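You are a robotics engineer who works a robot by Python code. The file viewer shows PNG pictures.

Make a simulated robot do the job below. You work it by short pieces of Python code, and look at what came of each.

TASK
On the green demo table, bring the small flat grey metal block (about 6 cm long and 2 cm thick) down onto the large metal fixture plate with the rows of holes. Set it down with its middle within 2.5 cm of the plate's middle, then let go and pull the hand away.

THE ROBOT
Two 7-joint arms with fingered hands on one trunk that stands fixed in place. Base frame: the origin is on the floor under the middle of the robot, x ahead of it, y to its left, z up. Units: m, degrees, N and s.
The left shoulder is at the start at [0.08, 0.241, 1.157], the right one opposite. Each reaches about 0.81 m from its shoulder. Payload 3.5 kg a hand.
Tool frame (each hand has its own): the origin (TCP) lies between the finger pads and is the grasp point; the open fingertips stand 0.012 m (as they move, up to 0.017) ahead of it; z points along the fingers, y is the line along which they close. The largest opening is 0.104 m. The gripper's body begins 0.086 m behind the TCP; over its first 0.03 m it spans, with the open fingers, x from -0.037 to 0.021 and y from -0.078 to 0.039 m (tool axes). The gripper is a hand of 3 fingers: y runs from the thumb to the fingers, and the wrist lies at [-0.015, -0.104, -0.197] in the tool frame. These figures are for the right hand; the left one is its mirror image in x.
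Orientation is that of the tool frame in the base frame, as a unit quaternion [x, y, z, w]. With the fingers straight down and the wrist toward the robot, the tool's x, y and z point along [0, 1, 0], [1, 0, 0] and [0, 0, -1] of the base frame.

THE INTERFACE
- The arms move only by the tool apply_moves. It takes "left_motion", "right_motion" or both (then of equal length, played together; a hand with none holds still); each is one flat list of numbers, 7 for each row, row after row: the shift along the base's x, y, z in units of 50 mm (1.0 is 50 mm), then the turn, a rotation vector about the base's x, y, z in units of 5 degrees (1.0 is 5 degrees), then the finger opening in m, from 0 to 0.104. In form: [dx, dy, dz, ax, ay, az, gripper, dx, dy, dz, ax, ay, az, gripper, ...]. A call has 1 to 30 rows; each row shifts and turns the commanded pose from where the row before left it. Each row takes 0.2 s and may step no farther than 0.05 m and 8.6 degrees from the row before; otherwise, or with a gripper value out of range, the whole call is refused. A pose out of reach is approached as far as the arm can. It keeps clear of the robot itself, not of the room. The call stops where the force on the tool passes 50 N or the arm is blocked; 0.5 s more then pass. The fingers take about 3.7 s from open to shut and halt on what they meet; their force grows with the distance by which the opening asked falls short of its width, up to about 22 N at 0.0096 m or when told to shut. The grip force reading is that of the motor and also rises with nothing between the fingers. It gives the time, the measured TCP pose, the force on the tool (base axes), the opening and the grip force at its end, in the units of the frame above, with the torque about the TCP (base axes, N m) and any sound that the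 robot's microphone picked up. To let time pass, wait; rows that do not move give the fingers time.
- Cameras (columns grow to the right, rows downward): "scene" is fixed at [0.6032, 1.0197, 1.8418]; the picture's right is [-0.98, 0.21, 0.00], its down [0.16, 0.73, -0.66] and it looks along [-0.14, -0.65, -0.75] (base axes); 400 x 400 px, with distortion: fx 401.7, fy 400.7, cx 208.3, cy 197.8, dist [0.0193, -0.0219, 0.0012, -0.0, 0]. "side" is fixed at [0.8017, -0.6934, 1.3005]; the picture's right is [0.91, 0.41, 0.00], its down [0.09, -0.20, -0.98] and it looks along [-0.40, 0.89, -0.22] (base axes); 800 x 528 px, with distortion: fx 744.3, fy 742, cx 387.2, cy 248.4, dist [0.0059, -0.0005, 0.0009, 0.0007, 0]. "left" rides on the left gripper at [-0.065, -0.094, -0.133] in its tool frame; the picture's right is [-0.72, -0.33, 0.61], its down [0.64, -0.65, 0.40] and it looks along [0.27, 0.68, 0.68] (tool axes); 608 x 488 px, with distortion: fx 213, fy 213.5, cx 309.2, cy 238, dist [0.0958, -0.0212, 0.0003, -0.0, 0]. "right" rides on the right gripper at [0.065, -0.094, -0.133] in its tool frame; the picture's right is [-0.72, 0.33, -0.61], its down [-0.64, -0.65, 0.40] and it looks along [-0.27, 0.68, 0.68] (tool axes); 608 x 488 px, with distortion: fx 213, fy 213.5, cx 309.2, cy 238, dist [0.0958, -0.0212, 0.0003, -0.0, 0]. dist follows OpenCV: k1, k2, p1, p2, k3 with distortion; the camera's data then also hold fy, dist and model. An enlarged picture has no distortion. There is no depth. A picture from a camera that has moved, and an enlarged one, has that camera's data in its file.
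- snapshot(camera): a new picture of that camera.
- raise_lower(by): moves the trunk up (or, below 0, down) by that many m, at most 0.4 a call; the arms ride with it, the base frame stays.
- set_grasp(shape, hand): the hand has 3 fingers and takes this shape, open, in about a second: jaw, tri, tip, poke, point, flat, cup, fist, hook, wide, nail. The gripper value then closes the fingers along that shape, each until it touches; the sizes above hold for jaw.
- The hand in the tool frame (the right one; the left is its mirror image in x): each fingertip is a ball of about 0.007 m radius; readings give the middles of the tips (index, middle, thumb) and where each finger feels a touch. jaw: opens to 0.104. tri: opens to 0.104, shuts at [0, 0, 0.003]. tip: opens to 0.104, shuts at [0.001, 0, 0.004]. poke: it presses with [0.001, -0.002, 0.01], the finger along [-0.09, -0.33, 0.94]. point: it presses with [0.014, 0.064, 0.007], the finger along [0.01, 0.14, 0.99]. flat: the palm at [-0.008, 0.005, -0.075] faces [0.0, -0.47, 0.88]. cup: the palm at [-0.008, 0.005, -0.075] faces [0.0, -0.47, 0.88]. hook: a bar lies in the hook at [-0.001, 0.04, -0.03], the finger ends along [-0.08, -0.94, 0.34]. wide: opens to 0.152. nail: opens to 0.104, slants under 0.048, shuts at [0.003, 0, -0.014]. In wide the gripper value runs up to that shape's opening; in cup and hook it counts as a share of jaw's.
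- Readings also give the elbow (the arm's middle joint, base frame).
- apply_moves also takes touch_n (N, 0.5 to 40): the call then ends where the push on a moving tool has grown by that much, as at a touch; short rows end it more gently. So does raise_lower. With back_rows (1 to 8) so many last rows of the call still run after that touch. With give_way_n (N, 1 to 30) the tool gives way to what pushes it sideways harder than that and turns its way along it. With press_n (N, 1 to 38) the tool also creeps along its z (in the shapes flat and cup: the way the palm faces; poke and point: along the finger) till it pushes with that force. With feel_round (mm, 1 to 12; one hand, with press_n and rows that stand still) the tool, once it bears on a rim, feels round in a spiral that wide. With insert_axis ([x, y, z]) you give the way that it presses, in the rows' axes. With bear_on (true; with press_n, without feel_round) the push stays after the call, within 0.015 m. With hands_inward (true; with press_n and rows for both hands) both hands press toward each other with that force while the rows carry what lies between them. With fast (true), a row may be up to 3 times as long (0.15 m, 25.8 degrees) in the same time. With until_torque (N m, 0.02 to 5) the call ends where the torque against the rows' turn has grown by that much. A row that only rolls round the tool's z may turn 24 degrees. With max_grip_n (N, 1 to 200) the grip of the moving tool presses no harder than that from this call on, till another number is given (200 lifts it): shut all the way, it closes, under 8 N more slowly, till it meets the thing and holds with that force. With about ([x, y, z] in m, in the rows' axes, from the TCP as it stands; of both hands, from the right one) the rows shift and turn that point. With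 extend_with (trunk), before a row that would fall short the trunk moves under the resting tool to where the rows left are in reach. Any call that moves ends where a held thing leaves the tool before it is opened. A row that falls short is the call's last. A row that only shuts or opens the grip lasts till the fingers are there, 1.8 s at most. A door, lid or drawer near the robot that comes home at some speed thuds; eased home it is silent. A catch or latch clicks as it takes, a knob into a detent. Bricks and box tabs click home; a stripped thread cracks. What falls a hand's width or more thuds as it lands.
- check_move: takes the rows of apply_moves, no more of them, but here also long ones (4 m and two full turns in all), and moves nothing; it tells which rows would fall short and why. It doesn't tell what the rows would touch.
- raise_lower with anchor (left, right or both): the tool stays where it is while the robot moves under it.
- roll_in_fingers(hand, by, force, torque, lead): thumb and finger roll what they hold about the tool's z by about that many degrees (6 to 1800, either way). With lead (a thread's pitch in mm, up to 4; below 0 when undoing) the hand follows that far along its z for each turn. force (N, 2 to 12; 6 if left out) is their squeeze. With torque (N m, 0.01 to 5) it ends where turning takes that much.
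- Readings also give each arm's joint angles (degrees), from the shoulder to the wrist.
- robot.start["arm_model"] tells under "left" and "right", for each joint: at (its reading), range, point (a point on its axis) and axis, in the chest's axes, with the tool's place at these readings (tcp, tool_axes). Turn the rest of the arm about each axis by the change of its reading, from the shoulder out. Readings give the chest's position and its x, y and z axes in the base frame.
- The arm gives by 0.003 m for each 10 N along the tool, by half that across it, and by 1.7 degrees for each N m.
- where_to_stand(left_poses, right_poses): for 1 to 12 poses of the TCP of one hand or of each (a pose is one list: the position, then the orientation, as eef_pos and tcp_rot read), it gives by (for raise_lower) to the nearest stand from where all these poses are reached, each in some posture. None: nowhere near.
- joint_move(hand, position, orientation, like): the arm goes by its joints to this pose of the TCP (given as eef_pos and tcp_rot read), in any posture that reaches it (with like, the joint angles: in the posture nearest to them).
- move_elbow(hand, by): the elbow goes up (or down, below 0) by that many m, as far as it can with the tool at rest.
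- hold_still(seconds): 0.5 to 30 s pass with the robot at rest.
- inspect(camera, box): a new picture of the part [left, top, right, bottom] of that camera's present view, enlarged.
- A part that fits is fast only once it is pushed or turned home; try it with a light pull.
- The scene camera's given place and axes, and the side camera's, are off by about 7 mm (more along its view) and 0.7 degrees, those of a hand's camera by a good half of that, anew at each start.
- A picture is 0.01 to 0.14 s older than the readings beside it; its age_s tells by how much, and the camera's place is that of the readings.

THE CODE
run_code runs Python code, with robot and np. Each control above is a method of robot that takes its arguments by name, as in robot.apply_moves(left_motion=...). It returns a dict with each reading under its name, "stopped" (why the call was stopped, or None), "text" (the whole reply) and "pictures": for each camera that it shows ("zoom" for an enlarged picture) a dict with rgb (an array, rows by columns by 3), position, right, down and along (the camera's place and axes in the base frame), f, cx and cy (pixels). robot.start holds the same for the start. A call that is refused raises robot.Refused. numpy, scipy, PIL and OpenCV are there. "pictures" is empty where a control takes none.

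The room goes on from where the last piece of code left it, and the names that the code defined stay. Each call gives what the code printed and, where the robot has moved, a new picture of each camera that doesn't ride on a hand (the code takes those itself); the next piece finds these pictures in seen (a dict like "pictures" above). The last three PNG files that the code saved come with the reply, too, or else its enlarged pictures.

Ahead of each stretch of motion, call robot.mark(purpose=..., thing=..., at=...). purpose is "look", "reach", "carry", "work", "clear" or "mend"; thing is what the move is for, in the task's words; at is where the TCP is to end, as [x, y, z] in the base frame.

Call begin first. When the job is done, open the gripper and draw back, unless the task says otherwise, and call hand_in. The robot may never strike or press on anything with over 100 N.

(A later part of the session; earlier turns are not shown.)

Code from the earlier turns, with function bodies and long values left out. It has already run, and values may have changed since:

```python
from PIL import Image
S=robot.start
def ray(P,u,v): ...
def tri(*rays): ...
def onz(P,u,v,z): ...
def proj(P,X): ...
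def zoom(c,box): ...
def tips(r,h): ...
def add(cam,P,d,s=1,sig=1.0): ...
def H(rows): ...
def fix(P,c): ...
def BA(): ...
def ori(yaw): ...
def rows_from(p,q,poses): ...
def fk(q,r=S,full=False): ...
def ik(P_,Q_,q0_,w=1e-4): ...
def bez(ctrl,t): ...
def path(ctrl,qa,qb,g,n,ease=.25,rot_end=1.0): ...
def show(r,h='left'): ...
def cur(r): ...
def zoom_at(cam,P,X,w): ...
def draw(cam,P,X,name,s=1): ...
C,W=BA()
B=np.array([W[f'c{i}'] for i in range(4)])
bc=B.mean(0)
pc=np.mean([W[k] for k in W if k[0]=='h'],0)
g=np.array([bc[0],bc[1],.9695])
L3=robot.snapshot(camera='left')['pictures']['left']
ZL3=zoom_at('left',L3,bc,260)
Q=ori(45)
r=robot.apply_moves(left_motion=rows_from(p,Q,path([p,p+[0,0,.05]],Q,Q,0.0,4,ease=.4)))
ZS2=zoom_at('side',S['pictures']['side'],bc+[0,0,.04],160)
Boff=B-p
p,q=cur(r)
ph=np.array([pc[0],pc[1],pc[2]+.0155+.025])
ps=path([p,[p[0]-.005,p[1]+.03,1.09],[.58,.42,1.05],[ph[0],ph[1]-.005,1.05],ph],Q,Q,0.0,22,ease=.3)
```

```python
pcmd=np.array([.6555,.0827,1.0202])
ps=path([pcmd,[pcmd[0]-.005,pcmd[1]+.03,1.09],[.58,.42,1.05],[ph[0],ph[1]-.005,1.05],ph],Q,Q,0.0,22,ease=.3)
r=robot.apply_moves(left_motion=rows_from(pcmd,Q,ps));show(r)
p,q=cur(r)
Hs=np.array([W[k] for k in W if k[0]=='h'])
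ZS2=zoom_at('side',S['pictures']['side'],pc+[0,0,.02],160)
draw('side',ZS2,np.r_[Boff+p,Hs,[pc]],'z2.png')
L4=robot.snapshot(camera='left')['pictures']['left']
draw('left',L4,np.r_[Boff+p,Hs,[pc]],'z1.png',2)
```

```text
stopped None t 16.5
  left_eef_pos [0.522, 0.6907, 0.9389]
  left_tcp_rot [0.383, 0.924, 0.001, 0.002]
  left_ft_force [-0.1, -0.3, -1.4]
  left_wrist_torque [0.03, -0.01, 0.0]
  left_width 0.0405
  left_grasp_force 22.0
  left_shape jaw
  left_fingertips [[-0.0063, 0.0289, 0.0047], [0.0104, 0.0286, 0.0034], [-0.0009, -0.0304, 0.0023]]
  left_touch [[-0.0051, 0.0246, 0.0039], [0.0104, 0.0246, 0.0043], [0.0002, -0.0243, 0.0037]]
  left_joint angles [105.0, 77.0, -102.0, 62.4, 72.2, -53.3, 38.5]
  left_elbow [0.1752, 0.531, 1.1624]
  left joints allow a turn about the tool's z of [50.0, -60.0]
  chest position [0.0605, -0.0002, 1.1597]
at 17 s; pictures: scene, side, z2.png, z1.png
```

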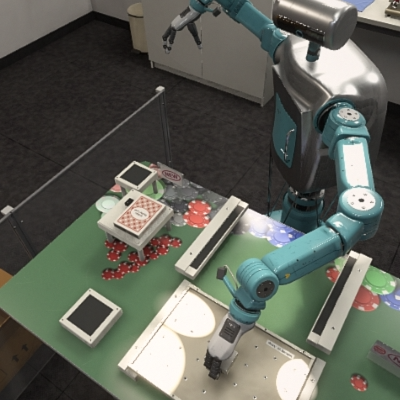

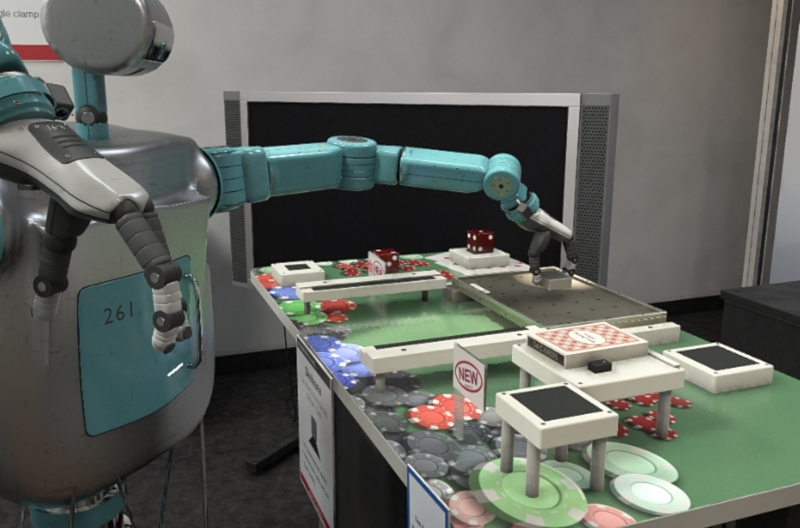

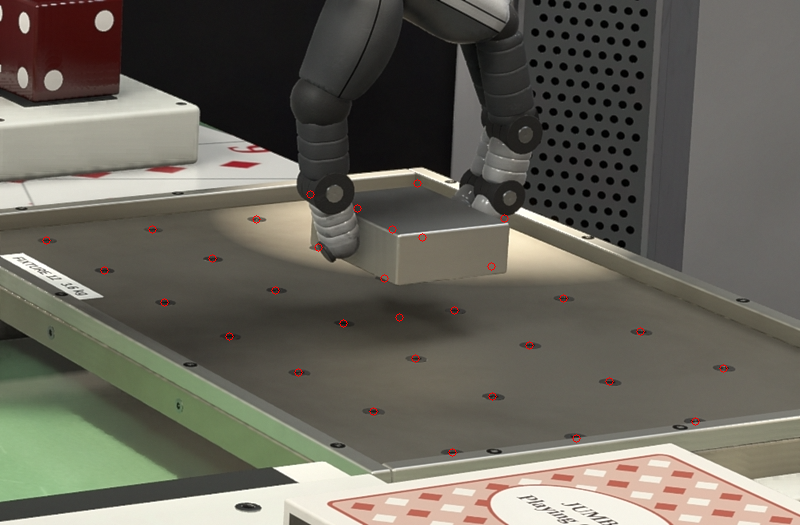

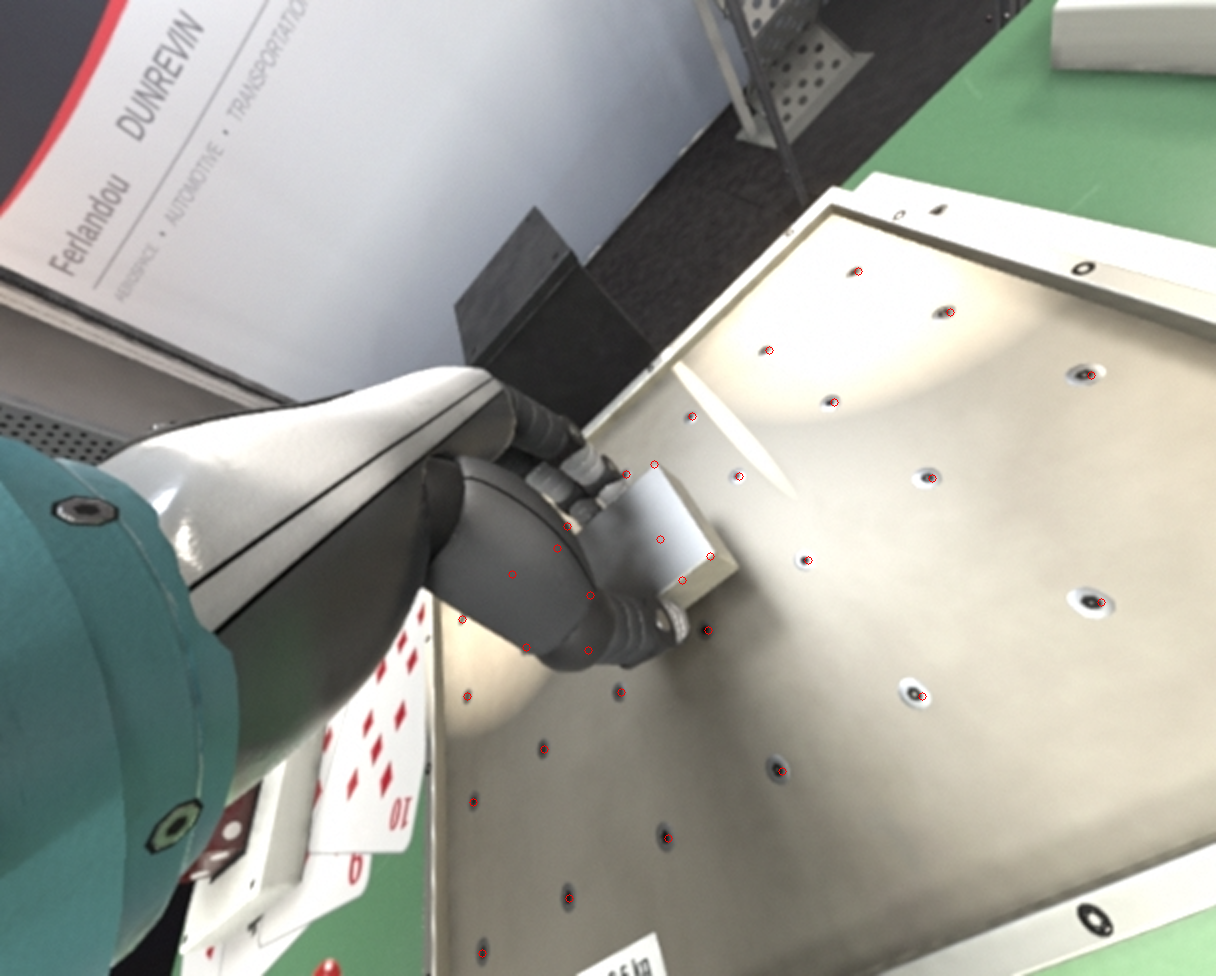

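```python
rows=[]
for d in [.005]*3+[.003]*2+[.002]*6: rows+=[0,0,-d/.05,0,0,0,0.0]
r=robot.apply_moves(left_motion=rows,touch_n=2.5);show(r)
p,q=cur(r)
ZS2=zoom_at('side',S['pictures']['side'],pc+[0,0,.02],134)
Image.fromarray(ZS2['rgb']).save('z2.png')
```

```text
stopped stopped in row 8 (left hand): the force on the tool changed by as much as was asked; the commanded pose now lies on the row's line, as far along as the tool got t 18.6
  left_eef_pos [0.5217, 0.6905, 0.9156]
  left_tcp_rot [0.382, 0.924, 0.0, 0.002]
  left_ft_force [0.2, -0.7, -1.0]
  left_wrist_torque [-0.01, 0.0, 0.01]
  left_width 0.0405
  left_grasp_force 21.9
  left_shape jaw
  left_fingertips [[-0.0063, 0.0289, 0.0047], [0.0104, 0.0286, 0.0034], [0.0003, -0.03, 0.0027]]
  left_touch [[-0.0058, 0.0247, 0.0042], [0.0112, 0.0247, 0.004], [0.0002, -0.0245, 0.003]]
  left_joint angles [101.4, 76.3, -102.4, 61.5, 72.6, -49.7, 39.9]
  left_elbow [0.1796, 0.5293, 1.1544]
  left joints allow a turn about the tool's z of [40.0, -60.0]
  chest position [0.0604, -0.0004, 1.1597]
at 19 s; pictures: scene, side, z2.png
```

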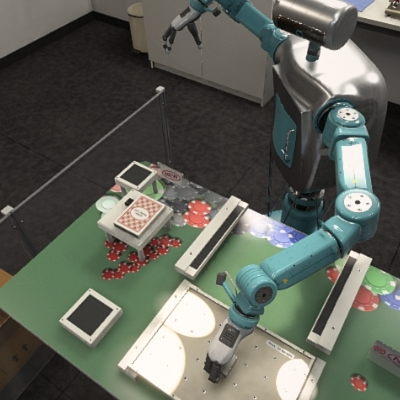

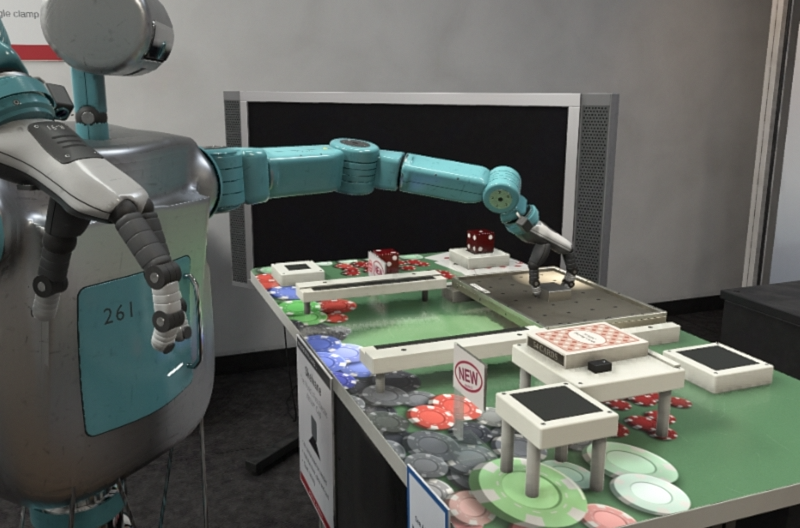

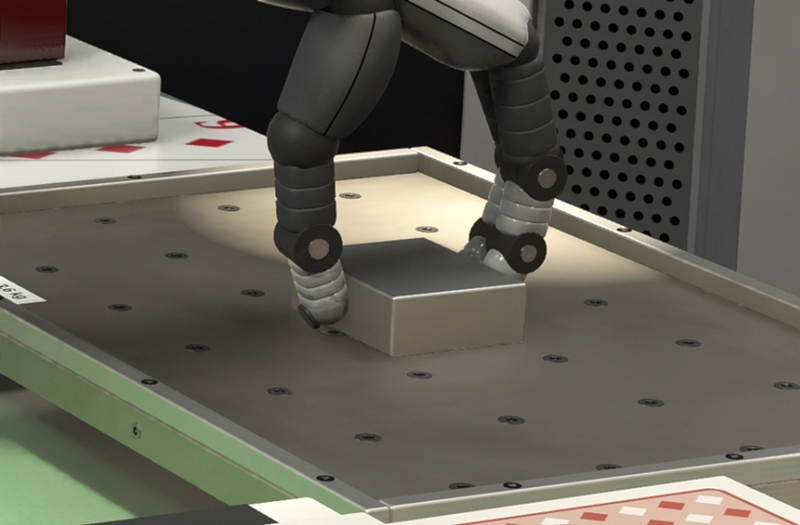

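```python
end=np.array([.45,.59,1.09])
ps=path([p,p+[0,0,.10],p+[-.02,-.03,.15],end],Q,Q,.104,9,ease=.35)
print(robot.check_move(left_motion=rows_from(p,Q,ps))['text'])
robot.mark(purpose='clear',thing='small flat grey metal block',at=[float(x) for x in end])
r=robot.apply_moves(left_motion=[0,0,0,0,0,0,.078]);show(r)
if r['left_width']>.068 and not r['stopped']:
    r=robot.apply_moves(left_motion=rows_from(p,Q,ps));show(r)
ZS3=zoom('side',[430,240,690,360]);ZC3=zoom('scene',[110,180,330,400])
draw('side',ZS3,np.r_[B-bc+pc+[0,0,.019]],'z0.png',2)
draw('scene',ZC3,np.r_[B-bc+pc+[0,0,.019]],'z1.png',3)
```

```text
every row is in reach
left fingertips at the last pose, as now bent (base frame): [[0.474, 0.607, 1.085], [0.462, 0.619, 1.085], [0.428, 0.569, 1.086]]
stopped None t 20.0
  left_eef_pos [0.5214, 0.69, 0.9148]
  left_tcp_rot [0.382, 0.924, 0.001, 0.001]
  left_ft_force [0.5, -0.8, 0.3]
  left_mean force [0.15, 0.01, -0.44]
  left_wrist_torque [0.01, -0.03, -0.01]
  left_width 0.0799
  left_grasp_force 0.1
  left_shape jaw
  left_fingertips [[-0.0056, 0.046, 0.0044], [0.0107, 0.0454, 0.0036], [0.0005, -0.0481, 0.0031]]
  left_joint angles [101.3, 76.5, -102.4, 61.7, 72.6, -49.7, 39.9]
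  left_elbow [0.1767, 0.5295, 1.1556]
  left joints allow a turn about the tool's z of [40.0, -60.0]
  chest position [0.0604, -0.0004, 1.1597]
stopped None t 22.3
  left_eef_pos [0.4509, 0.5878, 1.089]
  left_tcp_rot [0.382, 0.924, 0.001, 0.003]
  left_ft_force [-0.5, -0.3, 0.6]
  left_wrist_torque [-0.01, 0.04, -0.03]
  left_width 0.1014
  left_grasp_force 0.0
  left_shape jaw
  left_fingertips [[-0.0063, 0.059, 0.0026], [0.0103, 0.0595, 0.0048], [0.0001, -0.0591, 0.0017]]
  left_joint angles [119.5, 89.0, -85.6, 98.3, 64.4, -90.3, 48.8]
  left_elbow [0.1103, 0.5423, 1.1722]
  left joints allow a turn about the tool's z of [110.0, -100.0]
  chest position [0.0604, -0.0004, 1.1597]
at 22 s; pictures: scene, side, z0.png, z1.png
```

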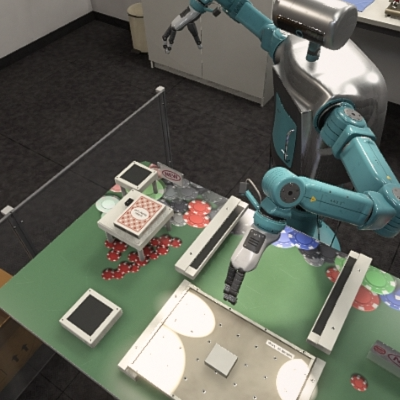

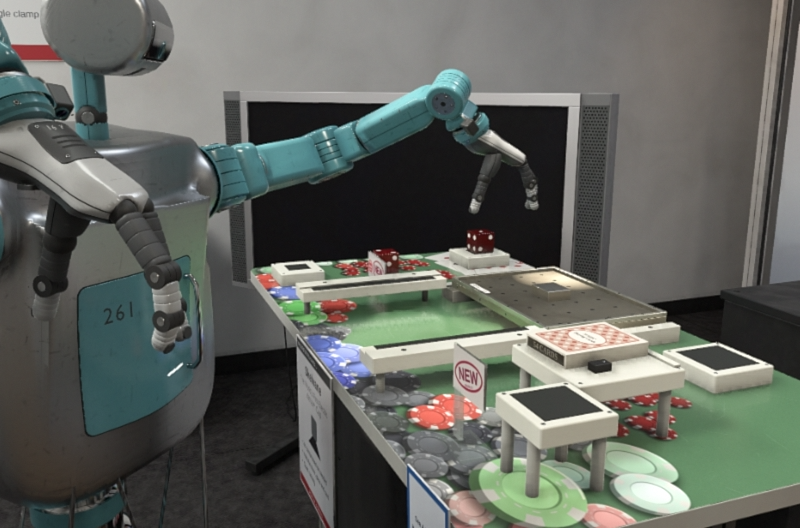

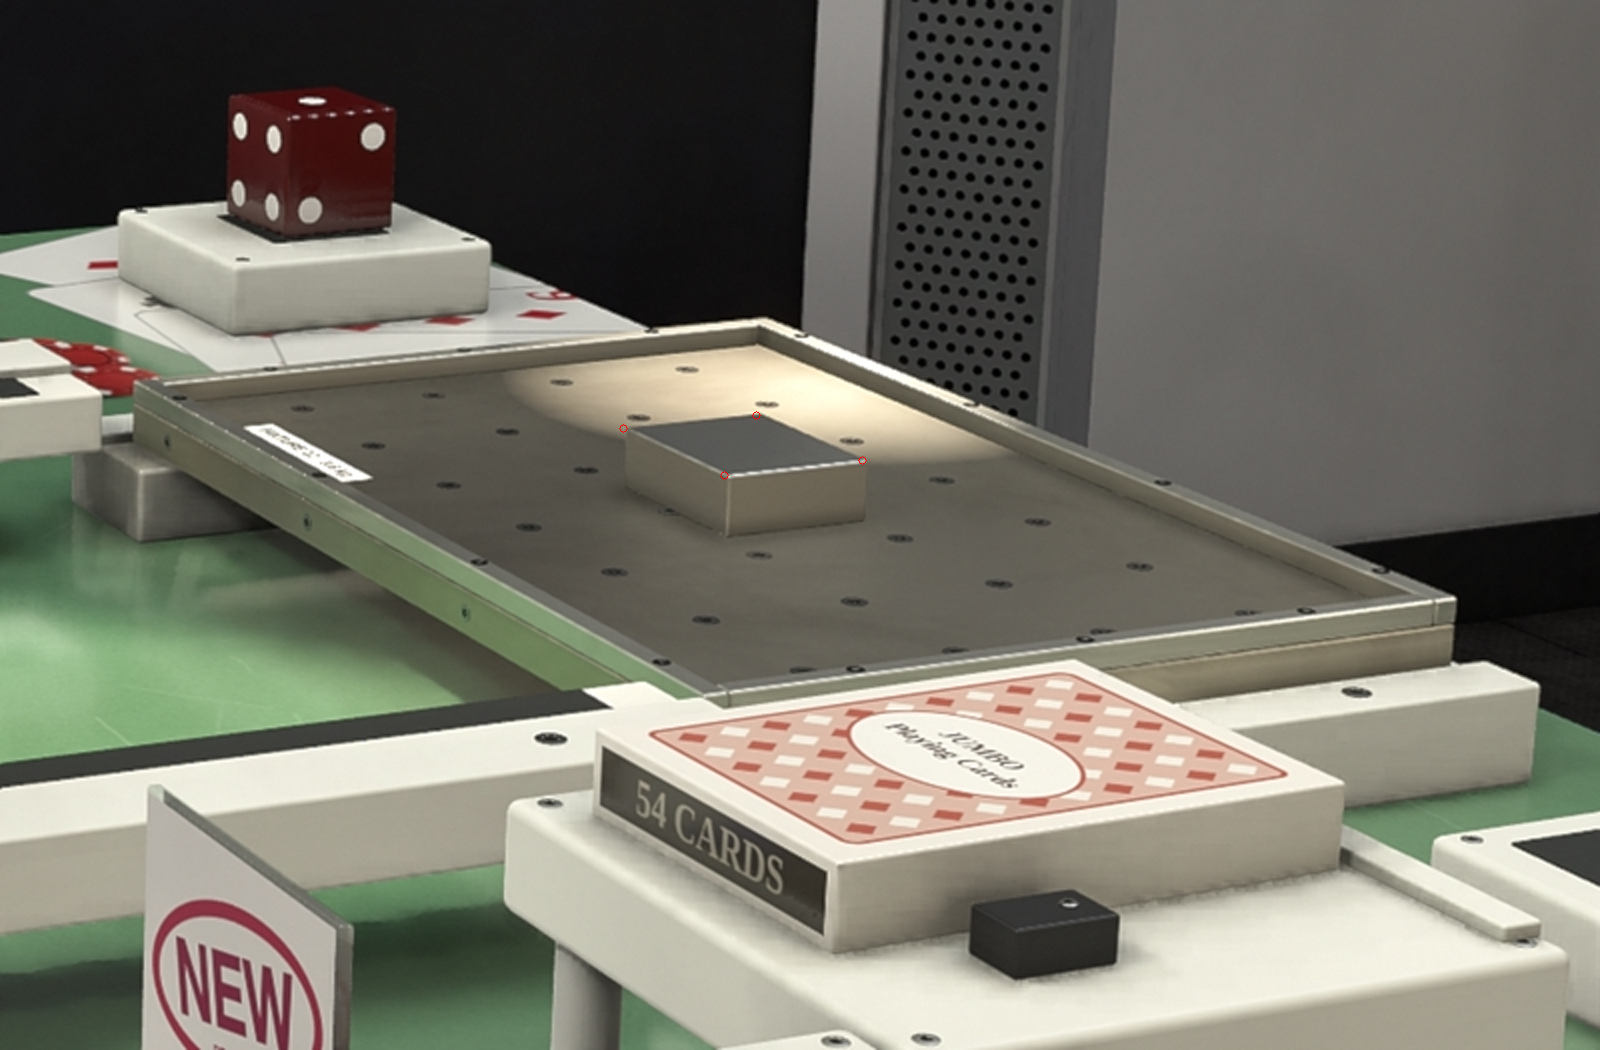

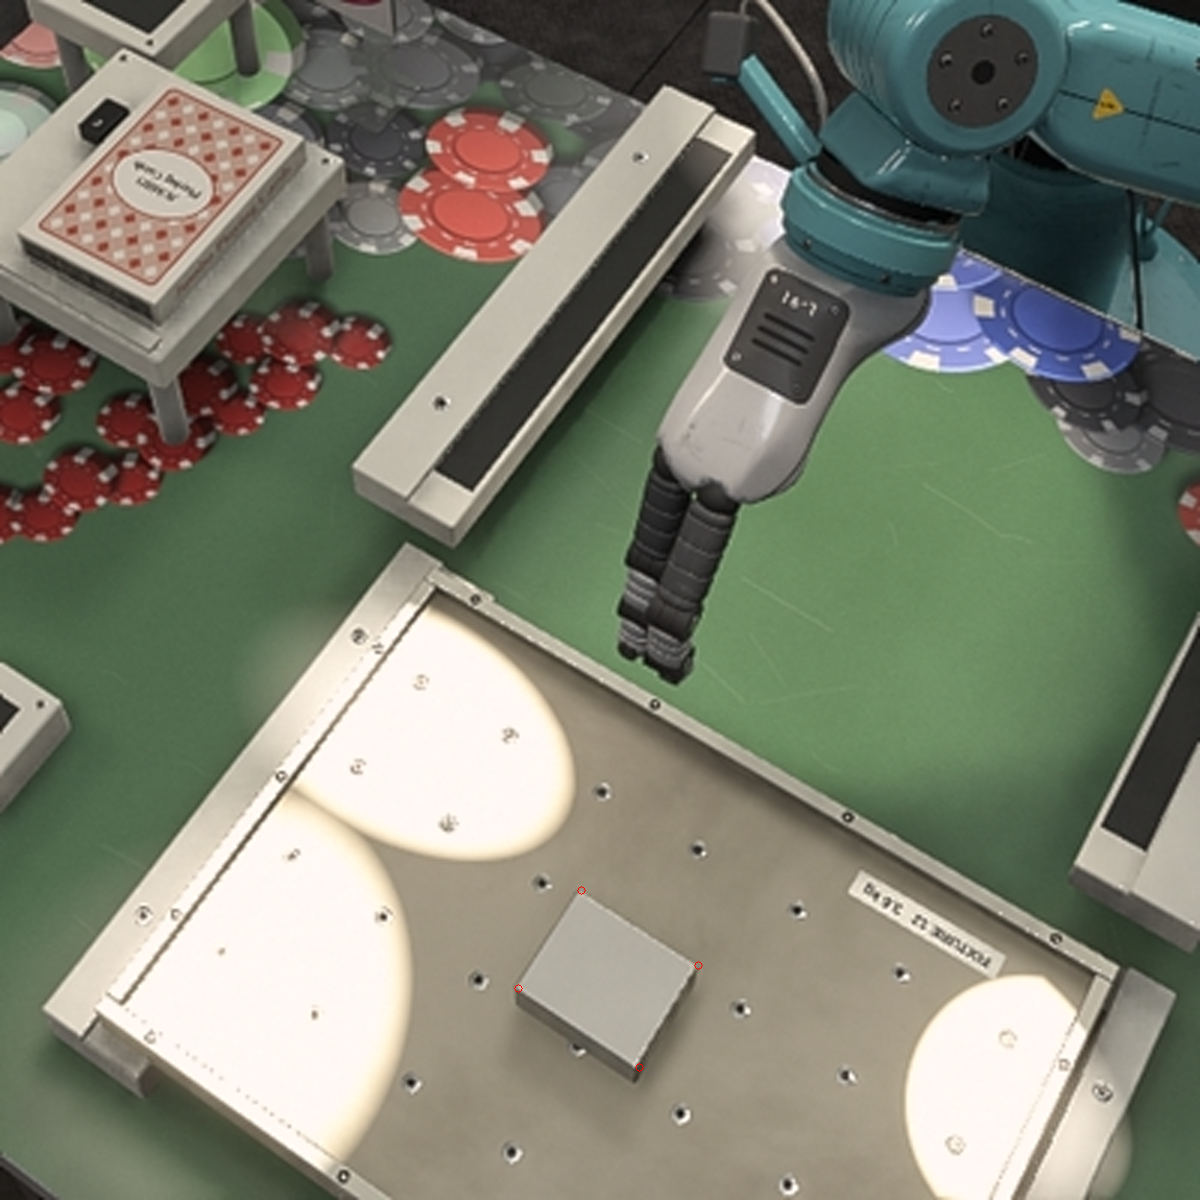

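Request:
hand_in()

```text
Handed in.
```

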